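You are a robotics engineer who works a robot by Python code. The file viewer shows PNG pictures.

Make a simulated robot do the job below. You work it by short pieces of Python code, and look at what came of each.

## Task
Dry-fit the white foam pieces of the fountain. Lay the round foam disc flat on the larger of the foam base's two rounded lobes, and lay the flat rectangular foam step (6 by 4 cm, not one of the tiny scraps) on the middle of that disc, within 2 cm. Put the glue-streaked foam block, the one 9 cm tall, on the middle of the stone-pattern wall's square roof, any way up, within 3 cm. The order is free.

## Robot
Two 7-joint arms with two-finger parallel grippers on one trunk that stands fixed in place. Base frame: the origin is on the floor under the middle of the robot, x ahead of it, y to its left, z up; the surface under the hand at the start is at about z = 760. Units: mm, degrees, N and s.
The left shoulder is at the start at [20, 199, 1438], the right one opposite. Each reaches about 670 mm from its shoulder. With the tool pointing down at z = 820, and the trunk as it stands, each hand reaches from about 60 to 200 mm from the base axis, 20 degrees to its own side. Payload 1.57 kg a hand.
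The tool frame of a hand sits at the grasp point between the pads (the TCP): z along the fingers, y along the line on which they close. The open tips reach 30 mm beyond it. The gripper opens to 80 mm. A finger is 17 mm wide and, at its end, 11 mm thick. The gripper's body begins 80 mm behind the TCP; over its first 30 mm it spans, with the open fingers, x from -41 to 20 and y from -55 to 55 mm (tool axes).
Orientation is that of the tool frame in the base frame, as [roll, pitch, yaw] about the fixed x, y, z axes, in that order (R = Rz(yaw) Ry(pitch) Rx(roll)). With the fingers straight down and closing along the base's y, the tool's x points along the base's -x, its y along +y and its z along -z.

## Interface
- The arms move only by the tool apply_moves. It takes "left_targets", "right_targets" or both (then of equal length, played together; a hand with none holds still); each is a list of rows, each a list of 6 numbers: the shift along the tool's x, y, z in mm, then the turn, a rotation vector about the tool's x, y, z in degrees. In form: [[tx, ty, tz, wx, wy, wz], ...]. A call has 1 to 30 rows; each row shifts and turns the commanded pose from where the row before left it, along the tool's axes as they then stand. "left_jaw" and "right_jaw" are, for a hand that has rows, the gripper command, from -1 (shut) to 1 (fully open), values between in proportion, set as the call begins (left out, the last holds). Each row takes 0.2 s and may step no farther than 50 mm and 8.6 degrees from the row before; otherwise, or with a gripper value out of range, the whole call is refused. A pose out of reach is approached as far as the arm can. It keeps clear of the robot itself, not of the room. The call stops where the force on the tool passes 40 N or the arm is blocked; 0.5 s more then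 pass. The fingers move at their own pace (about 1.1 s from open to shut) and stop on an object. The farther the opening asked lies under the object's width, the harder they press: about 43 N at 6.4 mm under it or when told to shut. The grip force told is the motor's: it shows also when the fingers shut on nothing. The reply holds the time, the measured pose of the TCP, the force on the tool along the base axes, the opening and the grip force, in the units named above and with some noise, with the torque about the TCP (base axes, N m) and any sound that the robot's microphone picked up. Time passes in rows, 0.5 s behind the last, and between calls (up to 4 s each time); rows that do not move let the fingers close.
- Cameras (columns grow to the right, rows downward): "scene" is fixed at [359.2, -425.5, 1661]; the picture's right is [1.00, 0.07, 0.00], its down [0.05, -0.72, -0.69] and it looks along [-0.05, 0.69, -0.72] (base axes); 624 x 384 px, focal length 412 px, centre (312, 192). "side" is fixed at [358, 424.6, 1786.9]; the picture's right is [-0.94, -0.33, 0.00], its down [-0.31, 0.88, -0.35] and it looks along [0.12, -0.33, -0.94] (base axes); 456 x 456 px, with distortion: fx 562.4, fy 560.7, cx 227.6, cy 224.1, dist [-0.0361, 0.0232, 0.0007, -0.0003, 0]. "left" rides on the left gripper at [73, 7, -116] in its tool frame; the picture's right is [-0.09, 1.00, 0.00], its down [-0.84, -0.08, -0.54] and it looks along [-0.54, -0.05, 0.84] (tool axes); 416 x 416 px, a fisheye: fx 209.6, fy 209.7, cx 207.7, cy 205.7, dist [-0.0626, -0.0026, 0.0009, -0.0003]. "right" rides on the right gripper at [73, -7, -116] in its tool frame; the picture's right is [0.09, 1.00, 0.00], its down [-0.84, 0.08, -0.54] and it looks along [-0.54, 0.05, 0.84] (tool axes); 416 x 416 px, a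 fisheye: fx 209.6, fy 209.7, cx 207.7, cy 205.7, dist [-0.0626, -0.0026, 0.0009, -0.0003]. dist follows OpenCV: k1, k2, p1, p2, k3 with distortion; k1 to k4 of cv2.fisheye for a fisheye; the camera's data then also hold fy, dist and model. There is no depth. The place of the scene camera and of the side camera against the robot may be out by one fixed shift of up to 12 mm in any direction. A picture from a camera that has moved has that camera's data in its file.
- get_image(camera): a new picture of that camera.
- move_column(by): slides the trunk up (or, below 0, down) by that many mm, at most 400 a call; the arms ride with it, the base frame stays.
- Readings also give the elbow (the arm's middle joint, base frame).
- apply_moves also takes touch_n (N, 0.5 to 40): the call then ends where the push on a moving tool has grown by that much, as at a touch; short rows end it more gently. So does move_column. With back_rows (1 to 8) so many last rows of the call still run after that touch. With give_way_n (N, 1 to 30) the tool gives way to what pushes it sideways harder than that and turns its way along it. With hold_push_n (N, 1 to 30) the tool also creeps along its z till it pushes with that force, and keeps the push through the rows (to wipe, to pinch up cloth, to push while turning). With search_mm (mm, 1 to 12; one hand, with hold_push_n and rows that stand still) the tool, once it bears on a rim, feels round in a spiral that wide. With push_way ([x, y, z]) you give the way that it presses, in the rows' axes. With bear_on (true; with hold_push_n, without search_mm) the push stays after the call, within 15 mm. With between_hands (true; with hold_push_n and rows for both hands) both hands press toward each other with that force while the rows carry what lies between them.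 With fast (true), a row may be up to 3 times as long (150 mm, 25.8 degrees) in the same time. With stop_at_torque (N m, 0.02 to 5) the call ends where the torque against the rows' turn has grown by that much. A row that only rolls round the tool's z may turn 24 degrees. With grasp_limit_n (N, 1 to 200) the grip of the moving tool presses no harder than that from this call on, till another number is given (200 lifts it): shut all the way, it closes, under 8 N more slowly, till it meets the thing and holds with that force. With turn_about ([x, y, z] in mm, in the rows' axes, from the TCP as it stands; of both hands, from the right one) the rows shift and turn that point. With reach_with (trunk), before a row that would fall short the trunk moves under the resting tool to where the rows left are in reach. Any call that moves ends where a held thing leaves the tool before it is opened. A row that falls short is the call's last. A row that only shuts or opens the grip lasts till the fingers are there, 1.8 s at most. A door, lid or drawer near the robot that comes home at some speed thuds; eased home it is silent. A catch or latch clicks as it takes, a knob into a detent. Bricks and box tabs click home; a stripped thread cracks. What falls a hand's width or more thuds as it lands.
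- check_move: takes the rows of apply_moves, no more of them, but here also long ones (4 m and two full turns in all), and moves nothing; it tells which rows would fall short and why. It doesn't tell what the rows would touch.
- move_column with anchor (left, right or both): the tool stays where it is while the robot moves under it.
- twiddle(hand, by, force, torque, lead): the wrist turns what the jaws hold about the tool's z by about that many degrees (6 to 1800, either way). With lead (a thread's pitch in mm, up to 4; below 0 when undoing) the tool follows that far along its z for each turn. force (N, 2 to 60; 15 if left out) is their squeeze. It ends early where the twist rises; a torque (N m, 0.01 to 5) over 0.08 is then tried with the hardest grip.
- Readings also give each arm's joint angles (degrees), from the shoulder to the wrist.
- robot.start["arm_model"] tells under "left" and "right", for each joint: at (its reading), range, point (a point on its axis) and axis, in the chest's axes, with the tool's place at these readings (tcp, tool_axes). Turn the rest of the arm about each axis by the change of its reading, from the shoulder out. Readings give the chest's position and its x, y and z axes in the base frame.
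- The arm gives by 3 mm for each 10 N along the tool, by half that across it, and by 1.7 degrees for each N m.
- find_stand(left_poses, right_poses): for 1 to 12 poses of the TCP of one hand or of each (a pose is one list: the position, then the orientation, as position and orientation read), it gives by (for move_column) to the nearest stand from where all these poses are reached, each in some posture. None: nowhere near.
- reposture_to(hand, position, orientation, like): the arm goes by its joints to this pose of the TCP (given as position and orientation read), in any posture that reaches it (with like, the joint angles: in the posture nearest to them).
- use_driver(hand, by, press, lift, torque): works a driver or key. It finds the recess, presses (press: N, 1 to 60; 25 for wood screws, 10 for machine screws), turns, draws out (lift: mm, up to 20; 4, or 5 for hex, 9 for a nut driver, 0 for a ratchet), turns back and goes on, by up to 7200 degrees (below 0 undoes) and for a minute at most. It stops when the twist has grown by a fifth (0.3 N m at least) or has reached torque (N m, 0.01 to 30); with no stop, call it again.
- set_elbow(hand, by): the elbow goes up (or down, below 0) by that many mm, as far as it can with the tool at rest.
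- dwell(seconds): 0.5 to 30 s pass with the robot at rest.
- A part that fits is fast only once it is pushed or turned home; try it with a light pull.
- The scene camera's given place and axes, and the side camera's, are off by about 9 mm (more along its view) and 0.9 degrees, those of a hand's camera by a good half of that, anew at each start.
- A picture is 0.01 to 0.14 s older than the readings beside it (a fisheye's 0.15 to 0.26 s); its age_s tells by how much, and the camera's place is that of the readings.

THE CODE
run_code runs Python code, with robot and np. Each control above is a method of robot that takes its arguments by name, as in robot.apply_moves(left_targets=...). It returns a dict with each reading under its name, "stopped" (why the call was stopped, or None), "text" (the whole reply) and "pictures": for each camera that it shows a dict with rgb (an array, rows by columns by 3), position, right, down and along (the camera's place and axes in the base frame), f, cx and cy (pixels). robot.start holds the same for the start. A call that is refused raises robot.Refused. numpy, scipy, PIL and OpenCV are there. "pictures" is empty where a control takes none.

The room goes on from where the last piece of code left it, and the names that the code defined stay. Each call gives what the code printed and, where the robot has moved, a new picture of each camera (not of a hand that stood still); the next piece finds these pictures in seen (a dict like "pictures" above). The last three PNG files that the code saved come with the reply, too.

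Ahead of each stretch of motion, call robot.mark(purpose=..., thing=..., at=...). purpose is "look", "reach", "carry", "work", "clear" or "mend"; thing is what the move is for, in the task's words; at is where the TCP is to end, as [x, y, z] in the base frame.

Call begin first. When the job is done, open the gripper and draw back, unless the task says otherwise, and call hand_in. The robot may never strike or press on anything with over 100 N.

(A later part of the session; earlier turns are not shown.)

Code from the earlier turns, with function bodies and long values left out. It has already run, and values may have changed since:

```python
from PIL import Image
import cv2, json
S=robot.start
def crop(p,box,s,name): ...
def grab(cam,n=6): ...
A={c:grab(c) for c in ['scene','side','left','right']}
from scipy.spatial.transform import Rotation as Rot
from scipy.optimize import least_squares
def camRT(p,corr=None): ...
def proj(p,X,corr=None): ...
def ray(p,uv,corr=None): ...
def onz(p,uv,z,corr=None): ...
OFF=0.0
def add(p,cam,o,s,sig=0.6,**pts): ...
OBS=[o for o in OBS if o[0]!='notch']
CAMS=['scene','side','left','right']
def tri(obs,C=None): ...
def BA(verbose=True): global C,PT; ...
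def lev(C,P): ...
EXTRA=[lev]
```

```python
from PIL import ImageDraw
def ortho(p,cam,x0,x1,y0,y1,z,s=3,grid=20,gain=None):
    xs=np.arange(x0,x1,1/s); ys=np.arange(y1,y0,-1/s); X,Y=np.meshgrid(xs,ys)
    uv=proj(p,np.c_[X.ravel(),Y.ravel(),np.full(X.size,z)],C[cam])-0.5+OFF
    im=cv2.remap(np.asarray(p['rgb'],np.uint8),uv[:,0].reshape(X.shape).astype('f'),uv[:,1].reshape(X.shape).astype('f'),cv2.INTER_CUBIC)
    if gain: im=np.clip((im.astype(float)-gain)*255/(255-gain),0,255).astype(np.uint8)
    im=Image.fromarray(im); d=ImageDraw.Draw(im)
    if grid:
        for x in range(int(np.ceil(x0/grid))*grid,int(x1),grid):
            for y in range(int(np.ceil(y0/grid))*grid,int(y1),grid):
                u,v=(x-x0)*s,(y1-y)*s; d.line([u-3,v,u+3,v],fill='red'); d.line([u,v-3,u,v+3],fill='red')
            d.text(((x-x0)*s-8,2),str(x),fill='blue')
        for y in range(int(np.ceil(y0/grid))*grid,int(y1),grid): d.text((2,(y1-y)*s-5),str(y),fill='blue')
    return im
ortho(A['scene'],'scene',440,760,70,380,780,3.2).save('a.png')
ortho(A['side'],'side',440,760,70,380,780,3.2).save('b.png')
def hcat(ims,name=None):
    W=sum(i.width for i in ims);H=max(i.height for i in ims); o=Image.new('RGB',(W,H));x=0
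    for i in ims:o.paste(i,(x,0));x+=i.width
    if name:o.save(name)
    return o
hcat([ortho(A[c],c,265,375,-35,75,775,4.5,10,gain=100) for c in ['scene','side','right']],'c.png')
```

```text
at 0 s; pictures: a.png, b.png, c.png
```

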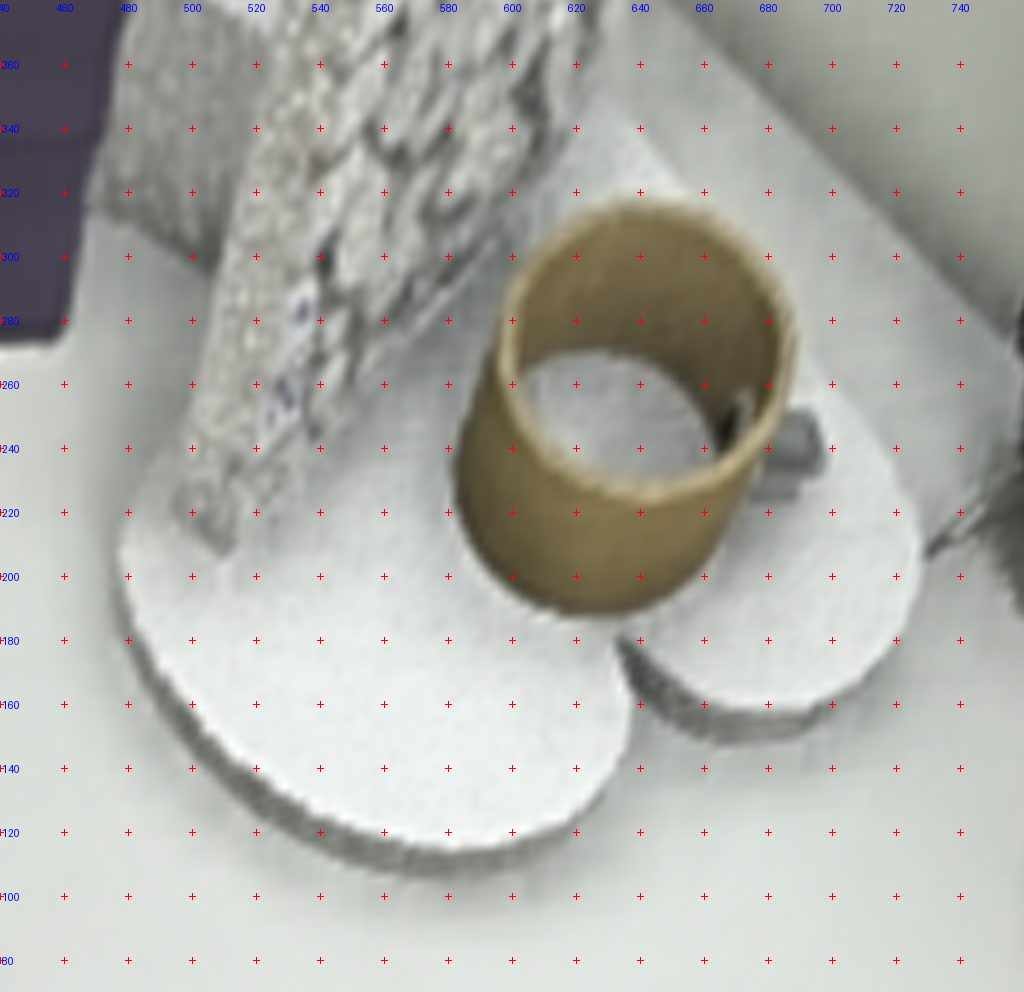

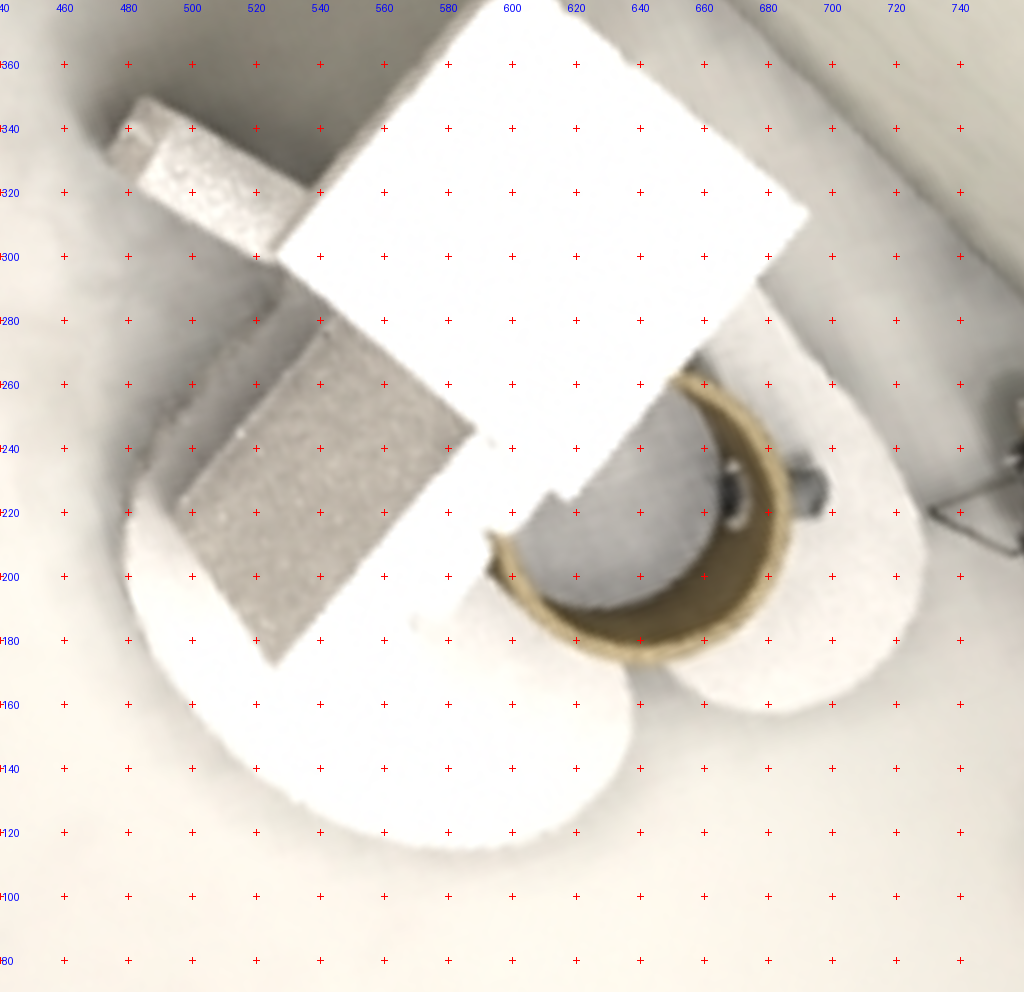

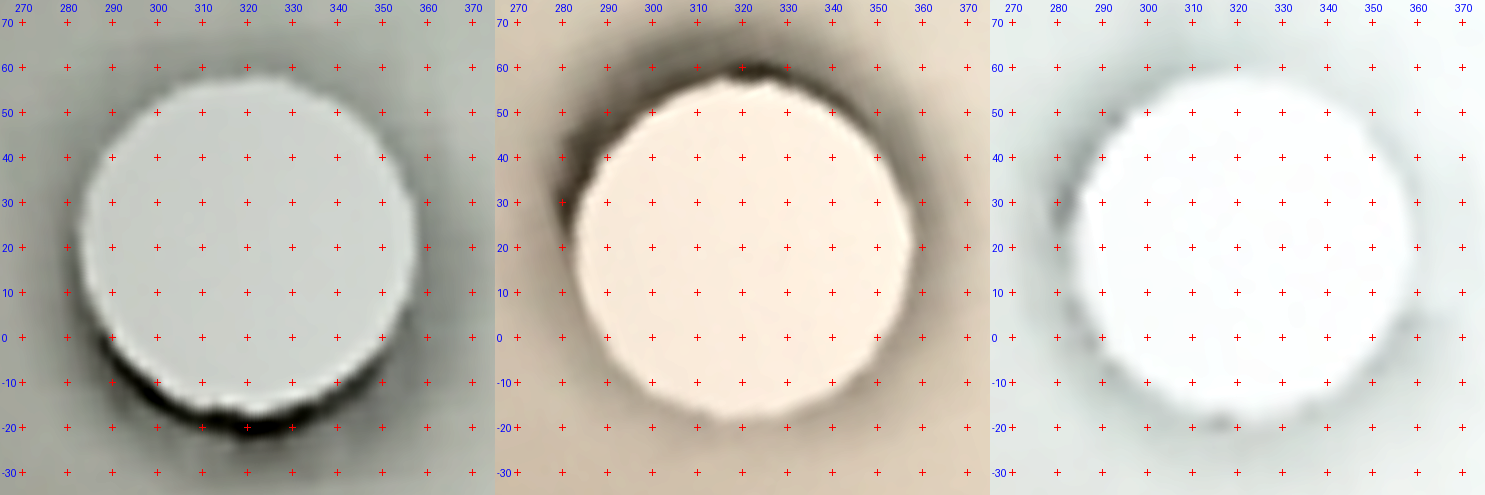

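```python
E=onz(A['scene'],[(260+172/3.3,180+672/3.3),(260,180+455/3.3),(215,261)],761,C['scene']);print(E)
E2=onz(A['side'],[(20+725/3.6,0),(20+1188/3.6,790/3.6)],761,C['side']);print(E2)
E3=onz(A['left'],[(80+480/4.5,30),(80+190/4.5,30+345/4.5)],761,C['left']);print(E3)
a,b=E2[0,:2],E3[0,:2]; d=(b-a)/np.linalg.norm(b-a); print('edge dist',a[0]*d[1]-a[1]*d[0],np.degrees(np.arctan2(d[1],d[0])))
def Rm(o): return Rot.from_euler('xyz',o,degrees=True).as_matrix()
def overlay(p,cam,box,s,pts,name=None,col='red',lines=()):
    im=Image.fromarray(np.asarray(p['rgb'],np.uint8)).crop(box); im=im.resize((int(im.width*s),int(im.height*s)),Image.BICUBIC); d=ImageDraw.Draw(im)
    for n,X in pts.items():
        u,v=(proj(p,X,C[cam])[0]+OFF-box[:2])*s; d.ellipse([u-2,v-2,u+2,v+2],outline=col); d.text((u+4,v-4),str(n),fill=col)
    for L in lines:
        q=(proj(p,np.array(L),C[cam])+OFF-box[:2])*s; d.line([tuple(x) for x in q],fill=col)
    if name: im.save(name)
    return im
pr=np.array(S['right_position']);Rr=Rm(S['right_orientation']);pl=np.array(S['left_position']);Rl=Rm(S['left_orientation'])
T=[(8.5,-51,30),(-8.5,-51,30),(8.5,51,30),(-8.5,51,30),(0,-51,0),(-41,-55,-80),(20,-55,-80),(-41,-55,-110),(20,-55,-110),(-60,-30,-110),(-60,-30,-150),(73,0,-116),(0,0,-210),(-41,55,-80),(20,55,-80)]
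overlay(A['scene'],'scene',(310,0,450,250),4.5,{t:pr+Rr@t for t in T},'a.png')
hcat([overlay(A['side'],'side',(320,190,456,360),6,{t:pl+Rl@t for t in T}),overlay(A['side'],'side',(300,0,370,70),8,{t:pr+Rr@t for t in T})],'b.png')
overlay(A['scene'],'scene',(220,0,340,110),8,{t:pl+Rl@t for t in T},'c.png')
```

```text
[[ 328.  -121.9  761. ]
 [ 193.    15.5  761. ]
 [  47.8  163.4  761. ]]
[[ 690.4 -490.1  761. ]
 [ 260.6  -54.3  761. ]]
[[ 18.6 191.3 761. ]
 [213.8  -8.6 761. ]]
edge dist 147.5225169670254 134.5966325130503
at 0 s; pictures: a.png, b.png, c.png
```

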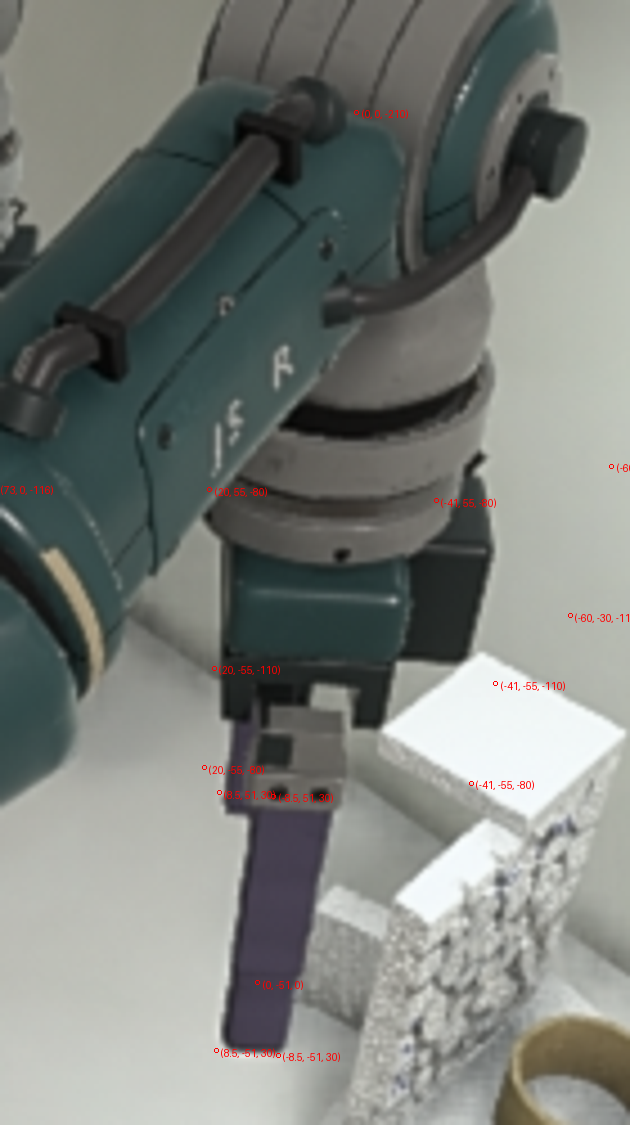

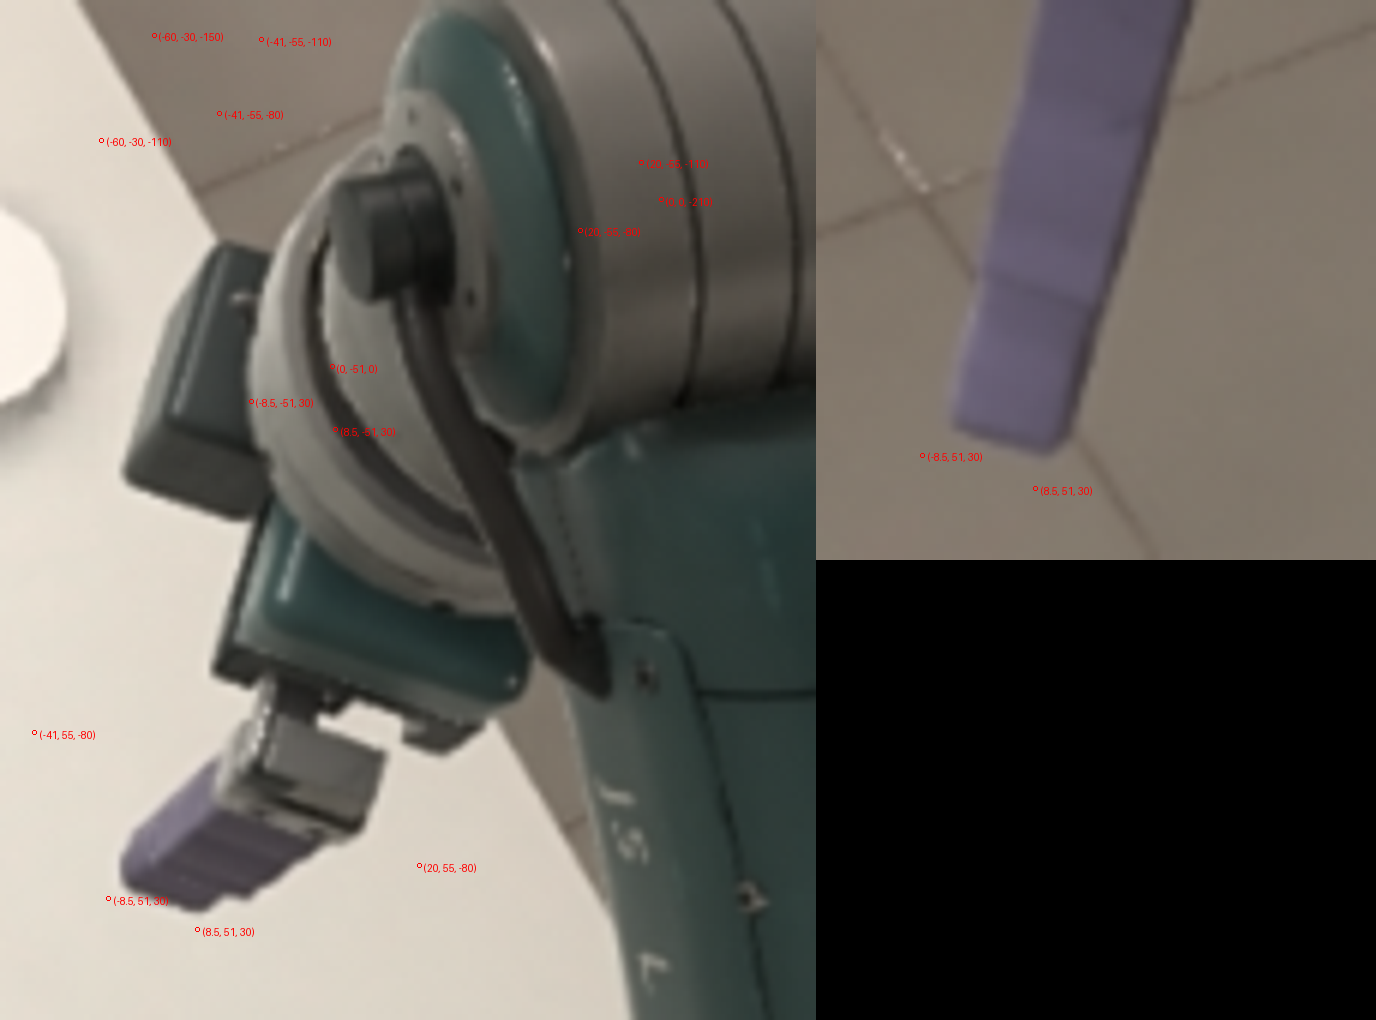

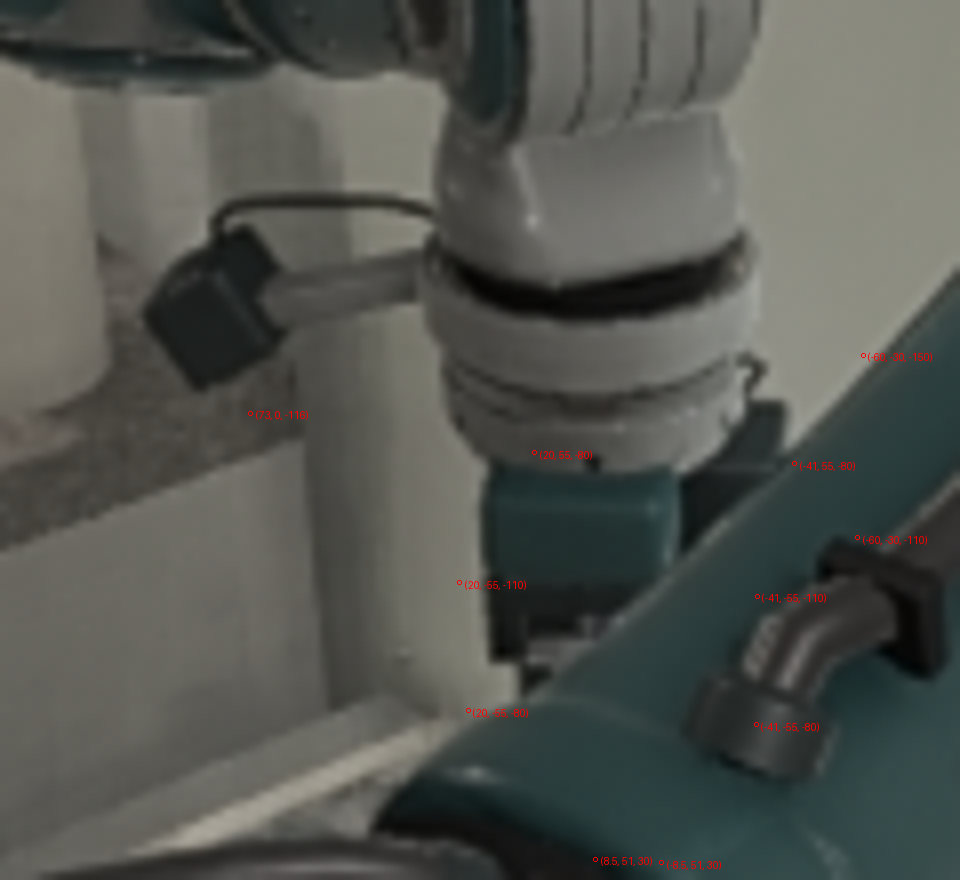

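```python
AM=S['arm_model']
def fk(h,q,cz):
    m=AM[h]; R=np.eye(3); t=np.zeros(3); pts=[]
    for i in range(7):
        p=np.array(m['point'][i]); a=np.array(m['axis'][i]); pts.append(R@p+t)
        Ri=Rot.from_rotvec(a*np.radians(q[i]-m['at'][i])).as_matrix()
        t=R@(p-Ri@p)+t; R=R@Ri
    o=np.array([0,0,cz])
    return R@np.array(m['tcp'])+t+o, R@np.array(m['tool_axes']).T, np.array(pts)+o
def ori(head,tilt,flip=False):
    h,t=np.radians([head,tilt]); z=np.array([np.sin(t)*np.cos(h),np.sin(t)*np.sin(h),-np.cos(t)]); y=np.array([-np.sin(h),np.cos(h),0])
    if flip:y=-y
    return np.c_[np.cross(y,z),y,z]
def eul(R): return Rot.from_matrix(R).as_euler('xyz',degrees=True)
def ik(h,p,R,cz,q0=None):
    m=AM[h]; rg=np.array(m['range']); q0=np.array(m['at'] if q0 is None else q0,float)
    def f(q):
        P,Q,_=fk(h,q,cz); return np.r_[P-p,Rot.from_matrix(Q@R.T).as_rotvec()*300,(q-q0)*0.02]
    s=least_squares(f,np.clip(q0,rg[:,0]+3.1,rg[:,1]-3.1),bounds=(rg[:,0]+3,rg[:,1]-3))
    return s.x,np.linalg.norm(s.fun[:6]),fk(h,s.x,cz)[2]
poses={'disc':([305,28,790],-30,45),'discP':([545,160,810],0,45),'step':([476,-31,790],-20,45),'stepP':([545,160,825],0,45),'block':([488,332,835],-29.5,50),'roof':([545,330,1072],5,50)}
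for cz in (1200,1150,1100):
    print(cz)
    for n,(p,h,t) in poses.items():
        q,e,pts=ik('left',np.array(p,float),ori(h,t),cz); print(' ',n,q,round(e,1),'elbow',pts[3],'wrist',pts[5],round(np.linalg.norm(pts[5]-pts[1])))
print(robot.find_stand(left_poses=[list(map(float,p))+eul(ori(h,t)).tolist() for p,h,t in poses.values()])['text'])
```

```text
1200
  disc [ 19.2  31.4 -75.5 105.8 -10.8 -50.6  58.1] 0.0 elbow [ 97.8 301.9 996.9] wrist [176.4 102.2 938.5] 320
  discP [ 50.2  13.6 -68.6  41.3  18.7 -31.9  52.9] 0.1 elbow [ 209.1  231.3 1054.7] wrist [396.5 160.  958.5] 449
  step [ 45.7  -3.7 -77.3  42.4   8.3 -33.2  56.7] 0.1 elbow [ 193.5  157.8 1038.4] wrist [336.4  19.8 938.5] 448
  stepP [ 50.3  16.5 -67.6  48.4  18.9 -36.6  52.8] 0.0 elbow [ 208.1  243.8 1056.7] wrist [396.5 160.  973.5] 441
  block [ 36.2  35.3 -19.7  36.6  92.5 -47.2 -74.9] 0.1 elbow [ 158.2  330.  1052.9] wrist [347.9 411.1 970. ] 453
  roof [ 64.8  50.5 -47.7  81.4  47.6 -63.7  28.3] 0.0 elbow [ 178.5  371.3 1144.7] wrist [ 384.7  315.9 1207. ] 383
1150
  disc [ 24.1  34.6 -75.9 118.6  -4.4 -61.2  56. ] 0.0 elbow [111.9 314.  959.7] wrist [176.4 102.2 938.5] 280
  discP [ 51.7  21.4 -66.   60.3  20.9 -45.2  51.9] 0.0 elbow [ 208.1  263.9 1014.8] wrist [396.5 160.  958.5] 424
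  step [ 48.4   3.7 -75.7  62.4  12.7 -47.1  54.4] 0.0 elbow [204.1 189.2 995.3] wrist [336.4  19.8 938.5] 421
  stepP [ 52.6  23.  -65.4  64.2  22.  -48.3  51.4] 0.0 elbow [ 208.9  270.3 1019.1] wrist [396.5 160.  973.5] 418
  block [ 32.3  44.  -22.5  56.5  88.5 -48.1 -56.1] 0.1 elbow [ 136.1  357.9 1011.7] wrist [348.  411.2 970. ] 430
  roof [ 72.8  49.3 -47.1  79.5  50.5 -70.8  25.3] 0.0 elbow [ 188.3  367.6 1116.4] wrist [ 384.7  315.9 1207. ] 387
1100
  disc [ 29.9  36.  -75.  129.3   2.5 -71.7  55. ] 0.0 elbow [129.7 319.1 922.7] wrist [176.4 102.2 938.5] 245
  discP [ 55.1  25.8 -64.1  71.5  24.9 -55.   50.3] 0.0 elbow [211.7 281.7 980.3] wrist [396.5 160.  958.5] 404
  step [ 52.7   7.5 -74.1  74.6  17.5 -57.3  53. ] 0.0 elbow [215.6 205.2 959.9] wrist [336.4  19.8 938.5] 398
  stepP [ 56.4  26.7 -63.6  74.   26.2 -57.6  49.8] 0.0 elbow [213.3 285.4 985.6] wrist [396.5 160.  973.5] 399
  block [ 33.6  50.6 -24.   67.5  86.7 -51.  -44.1] 0.0 elbow [128.4 377.1 980. ] wrist [348.  411.2 970. ] 412
  roof [ 82.   46.6 -47.5  74.7  52.7 -77.   21.9] 0.0 elbow [ 199.1  359.5 1092.5] wrist [ 384.7  315.9 1207. ] 398
by: -300.0
at 0 s; pictures: scene, side
```

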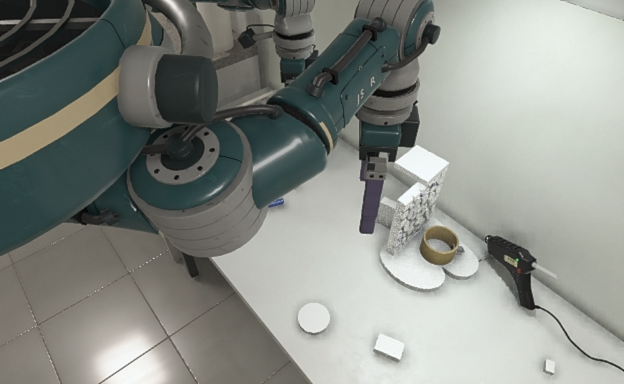

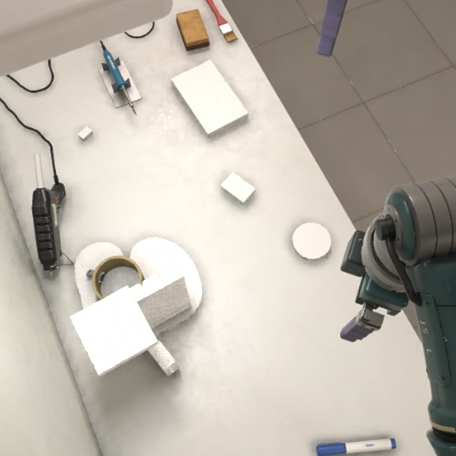

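```python
from scipy.spatial.transform import Slerp
from scipy.interpolate import PchipInterpolator
last=S
def pose(h): return np.array(last[h+'_position'],float),Rm(last[h+'_orientation'])
def torows(seq):
    rows=[]
    for (p0,R0),(p1,R1) in zip(seq[:-1],seq[1:]):
        rows.append(np.r_[R0.T@(p1-p0),Rot.from_matrix(R0.T@R1).as_rotvec(degrees=True)].tolist())
    return rows
def path(h,wps,n=None,v=32,w=6.5,start=None):
    W=[start or pose(h)]+[(np.array(p,float),R) for p,R in wps]
    L=[max(np.linalg.norm(b[0]-a[0])/v,np.degrees(Rot.from_matrix(a[1].T@b[1]).magnitude())/w,1e-3) for a,b in zip(W[:-1],W[1:])]
    s=np.r_[0,np.cumsum(L)]
    if n is None: n=int(np.ceil(s[-1]))+2
    wt=np.minimum(1,np.minimum(np.arange(1,n+1),np.arange(n,0,-1))/3); u=np.clip(np.r_[0,np.cumsum(wt)]/wt.sum()*s[-1],0,s[-1])
    P=PchipInterpolator(s,np.array([a[0] for a in W]))(u); Q=Slerp(s,Rot.from_matrix([a[1] for a in W]))(u).as_matrix()
    return list(zip(P,Q))
def show(r,h='left'):
    print('stopped',r['stopped'],'t',r['clock'],{k[len(h)+1:]:r[k] for k in r if k.startswith(h+'_')},r.get('chest position'))
    for l in r['text'].split('\n'):
        if not l.startswith(('left_','right_','clock','chest','trunk')): print('  >',l)
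def go(wps,h='left',jaw=None,n=None,v=32,w=6.5,**kw):
    global last
    a={h+'_targets':torows(path(h,wps,n,v,w))}
    if jaw is not None:a[h+'_jaw']=jaw
    last=robot.apply_moves(**a,**kw); show(last,h); return last
def tcp_for(c,R,pt):  # tool point pt sits at world c
    return np.array(c,float)-R@np.array(pt,float)
Rd=ori(-30,45); RdP=ori(25,45); Rs=ori(-20,45); Rb=ori(-29.5,50)
up=np.array([0,0,300.])
seq=[pose('left'),(tcp_for([320,20,830],Rd,[8.5,0,30])+up,Rd),(tcp_for([320,20,763],Rd,[8.5,0,30])+up,Rd),(tcp_for([320,20,830],Rd,[8.5,0,30])+up,Rd),(tcp_for([480,110,820],RdP,[8.5,0,30])+up,RdP),(tcp_for([565,160,781],RdP,[8.5,0,30])+up,RdP),(tcp_for([480,110,840],RdP,[8.5,0,30])+up,RdP),(tcp_for([490,-36,763],Rs,[8.5,0,30])+up,Rs),(np.array([400,200,900])+up,Rs),(np.array([420,370,880])+up,Rb),(np.array([488,332,835])+up,Rb),(np.array([400,380,900])+up,Rb),(np.array([420,370,1110])+up,Rb),(np.array([546,335,1072])+up,Rb)]
print(robot.check_move(left_targets=torows(seq))['text'])
print(robot.check_move(right_targets=torows([pose('right'),(np.array([280,-310,1294.]),ori(0,0))]))['text'])
```

```text
left hand would fall short: row 1, 2, 3 (row 1: the arm would meet the robot's body; short by 21.0 mm and 5.0 degrees; another posture of the arm reaches the last pose; with reach_with the robot looks for a place from which the rows are in reach)
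right hand would fall short: row 1 (row 1: the arm would meet the robot's body; short by 115.0 mm and 0.0 degrees; the last pose is in reach with the trunk moved by 50.0 mm; with reach_with the robot looks for a place from which the rows are in reach)
at 0 s; pictures: scene, side
```

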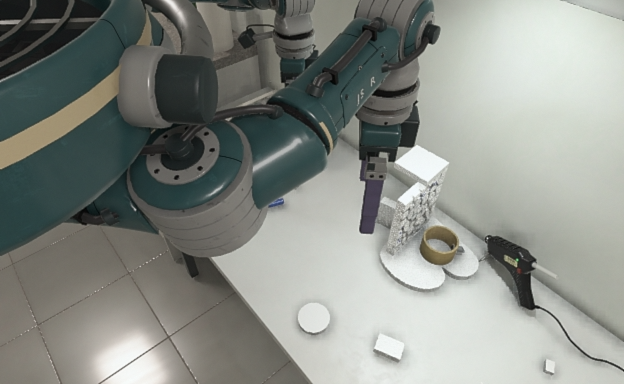

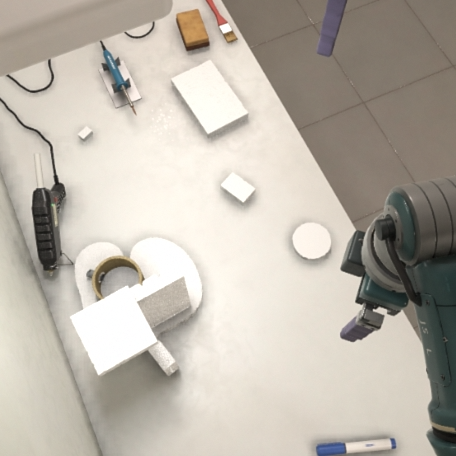

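```python
for t in (45,42):
  for hd in (-30,-40,-50,-60,-70):
    R=ori(hd,t)
    seq=[pose('left'),(tcp_for([320,20,830],R,[8.5,0,30])+up,R),(tcp_for([320,20,763],R,[8.5,0,30])+up,R)]
    print(t,hd,robot.check_move(left_targets=torows(seq))['text'][:170])
for p,R in [([280,-310,1220],ori(0,0)),([340,-300,1294],ori(0,0)),([370,-280,1294],ori(0,0)),([330,-330,1250],ori(0,15)),([300,-380,1250],ori(0,0)),([330,-380,1294],ori(0,0))]:
    print(p,robot.check_move(right_targets=torows([pose('right'),(np.array(p,float),R)]))['text'][:170])
```

```text
45 -30 left hand would fall short: row 1, 2 (row 1: the arm would meet the robot's body; short by 21.0 mm and 5.0 degrees; another posture of the arm reaches the last pose; with
45 -40 every row is in reach
45 -50 every row is in reach
45 -60 every row is in reach
45 -70 every row is in reach
42 -30 left hand would fall short: row 1 (row 1: the arm would meet the robot's body; short by 10.0 mm and 2.0 degrees; another posture of the arm reaches the last pose; with re
42 -40 every row is in reach
42 -50 every row is in reach
42 -60 every row is in reach
42 -70 every row is in reach
[280, -310, 1220] every row is in reach
[340, -300, 1294] every row is in reach
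[370, -280, 1294] every row is in reach
[330, -330, 1250] every row is in reach
[300, -380, 1250] every row is in reach
[330, -380, 1294] every row is in reach
at 0 s; pictures: scene, side
```

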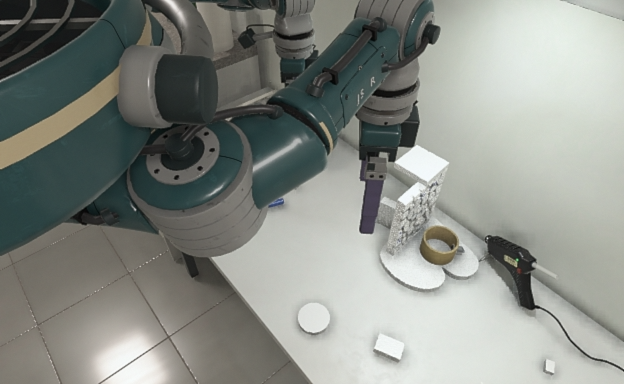

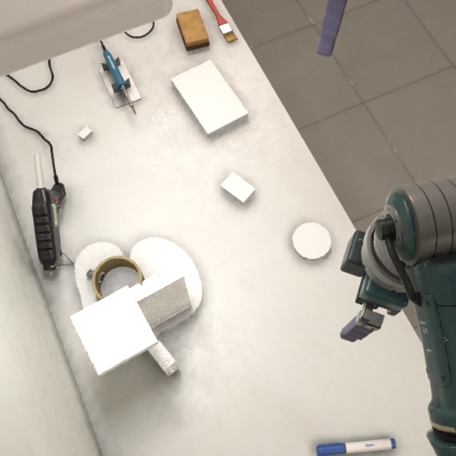

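```python
robot.mark(purpose='reach',thing='round foam disc',at=[266,226,905])
last=robot.move_column(by=-300); show(last); show(last,'right')
B={c:grab(c) for c in CAMS}; SB=last
crop(B['left'],(0,0,416,416),2.5,'a.png');crop(B['right'],(0,0,416,416),2.5,'b.png');crop(B['scene'],(0,0,624,384),2,'c.png')
```

```text
stopped None t 4.3 {'position': [267.0, 226.0, 905.5], 'orientation': [-180.0, -0.1, 180.0], 'wrist_force': [0.1, -0.8, -0.4], 'moment': [0.0, -0.02, -0.04], 'width': 79.8, 'gripper_force': 0.1, 'joint angles': [47.7, 59.6, -46.6, 128.2, 77.1, -106.1, 58.9], 'elbow': [133.3, 395.7, 1059.8]} [1.3, -0.7, 1138.8]
stopped None t 4.3 {'position': [393.5, -58.2, 995.9], 'orientation': [179.9, 0.0, -180.0], 'wrist_force': [0.2, -0.8, 0.5], 'moment': [-0.01, 0.02, 0.03], 'width': 80.0, 'gripper_force': 0.0, 'joint angles': [92.5, 13.2, -77.5, 71.8, 88.2, -103.2, 58.6], 'elbow': [259.8, -229.2, 1154.1]} [1.3, -0.7, 1138.8]
at 4 s; pictures: scene, right, left, side, a.png, b.png, c.png
```

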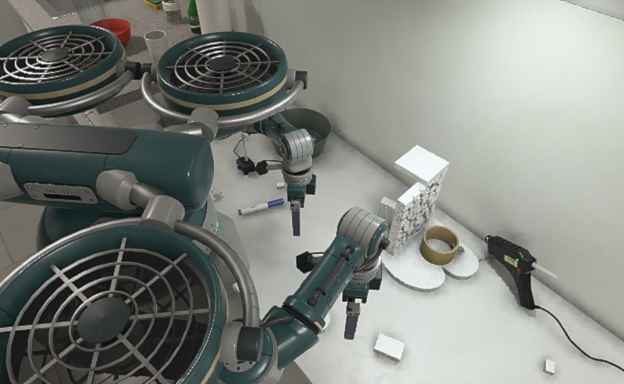

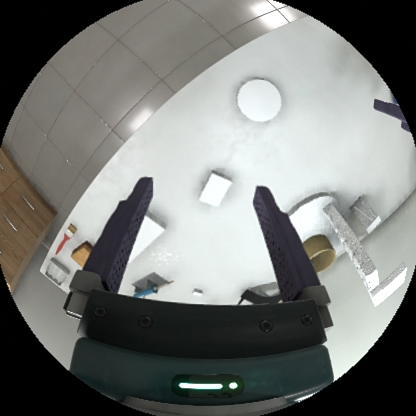

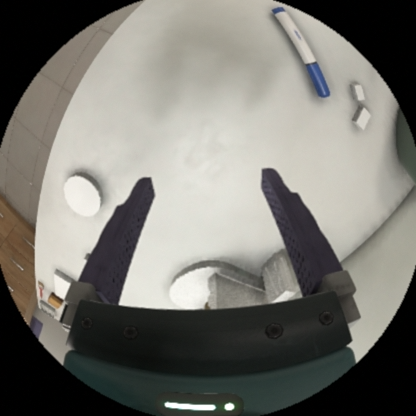

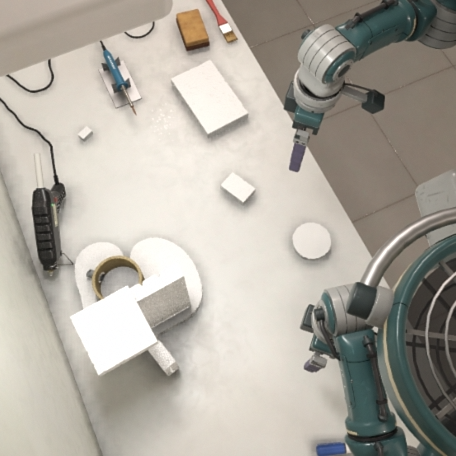

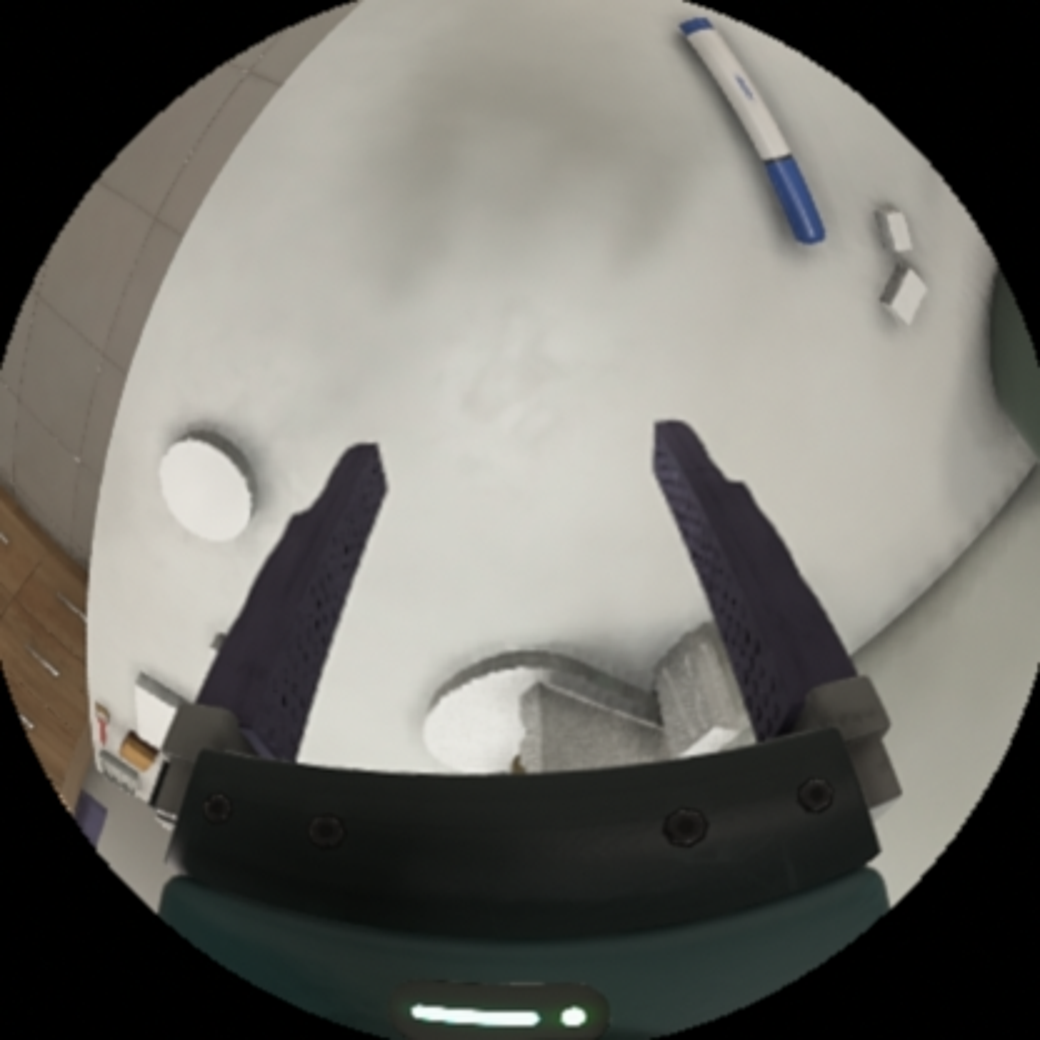

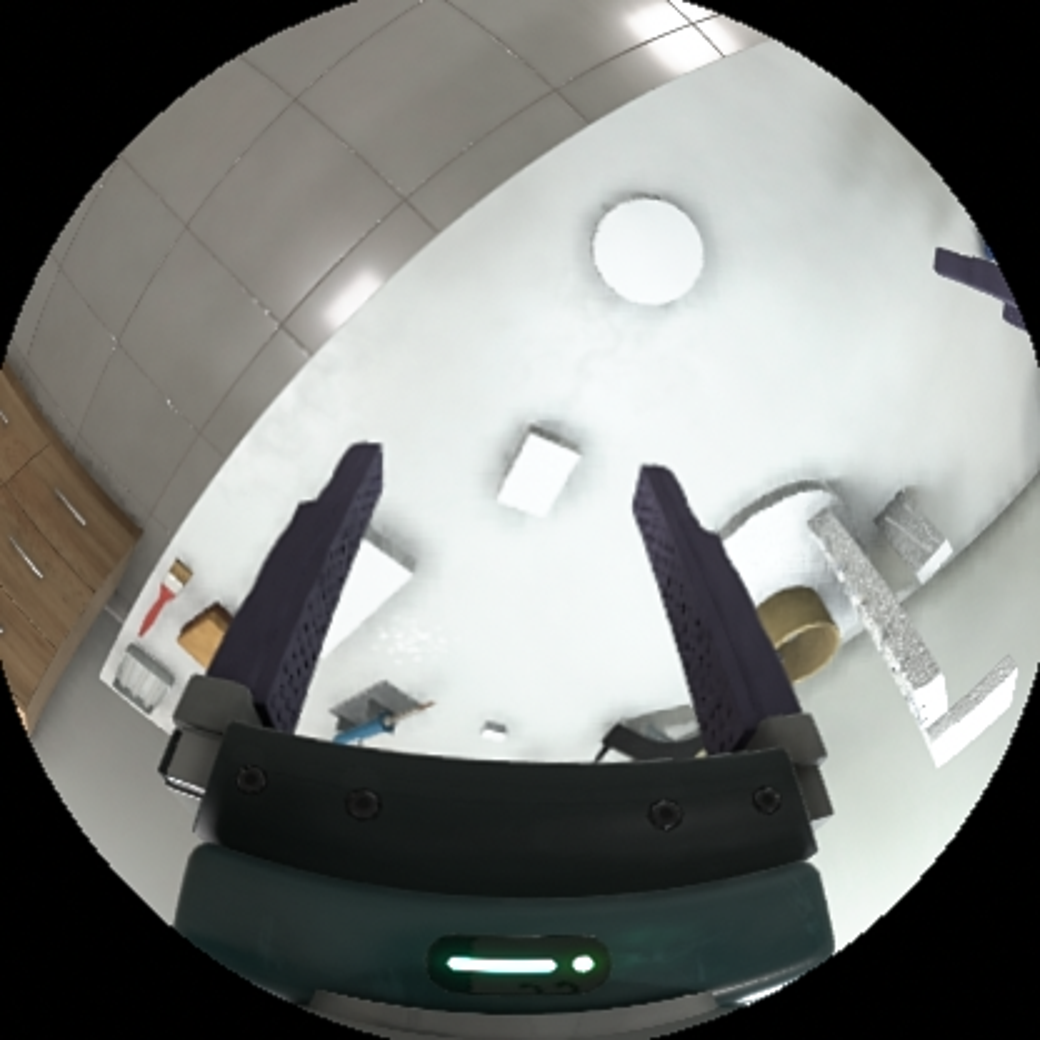

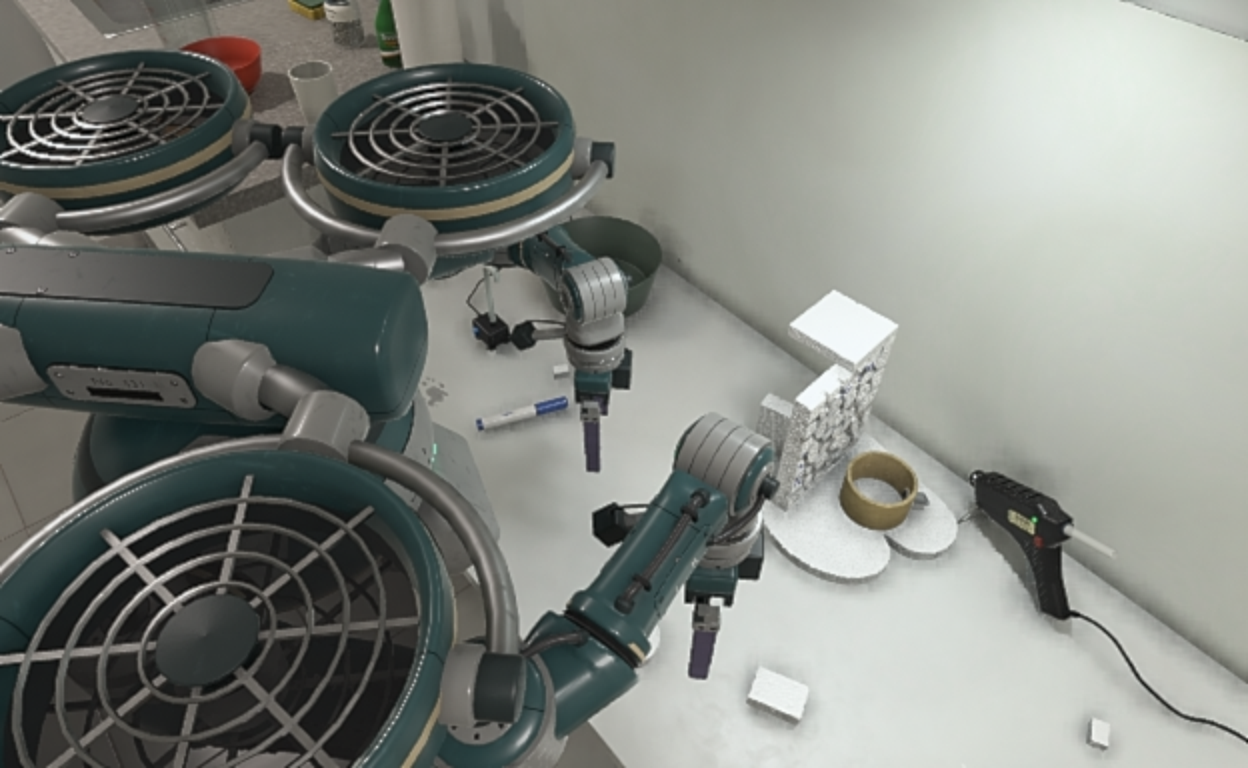

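```python
crop(B['right'],(180,60,300,220),7,'a.png')
crop(B['left'],(50,150,320,320),4.6,'b.png')
crop(B['right'],(280,180,416,316),7.5,'c.png')
for h in('left','right'):
    p,R=pose(h)
    for c in (None,C[h]):
        print(h,proj(B[h],np.array([p+R@t for t in [(8.5,-40,30),(-8.5,-40,30),(8.5,40,30),(-8.5,40,30)]]),c).ravel())
    Rc,tc=camRT(B[h]); print(R.T@(tc-p),np.round(R.T@Rc,3).tolist())
```

```text
left [157.6 179.9 161.8 198.2 259.3 171.4 258.8 190.4]
left [153.8 174.8 158.2 194.2 260.6 166.2 260.  186.4]
[  75.     6.  -116.2] [[-0.093, -0.835, -0.542], [0.996, -0.078, -0.051], [-0.0, -0.544, 0.839]]
right [157.8 170.  158.1 189.3 260.  178.8 255.7 197.3]
right [157.1 176.  157.6 194.9 258.1 184.1 254.  202.3]
[  73.2   -7.1 -115.9] [[0.093, -0.837, -0.54], [0.996, 0.079, 0.049], [0.002, -0.542, 0.841]]
at 4 s; pictures: a.png, b.png, c.png
```

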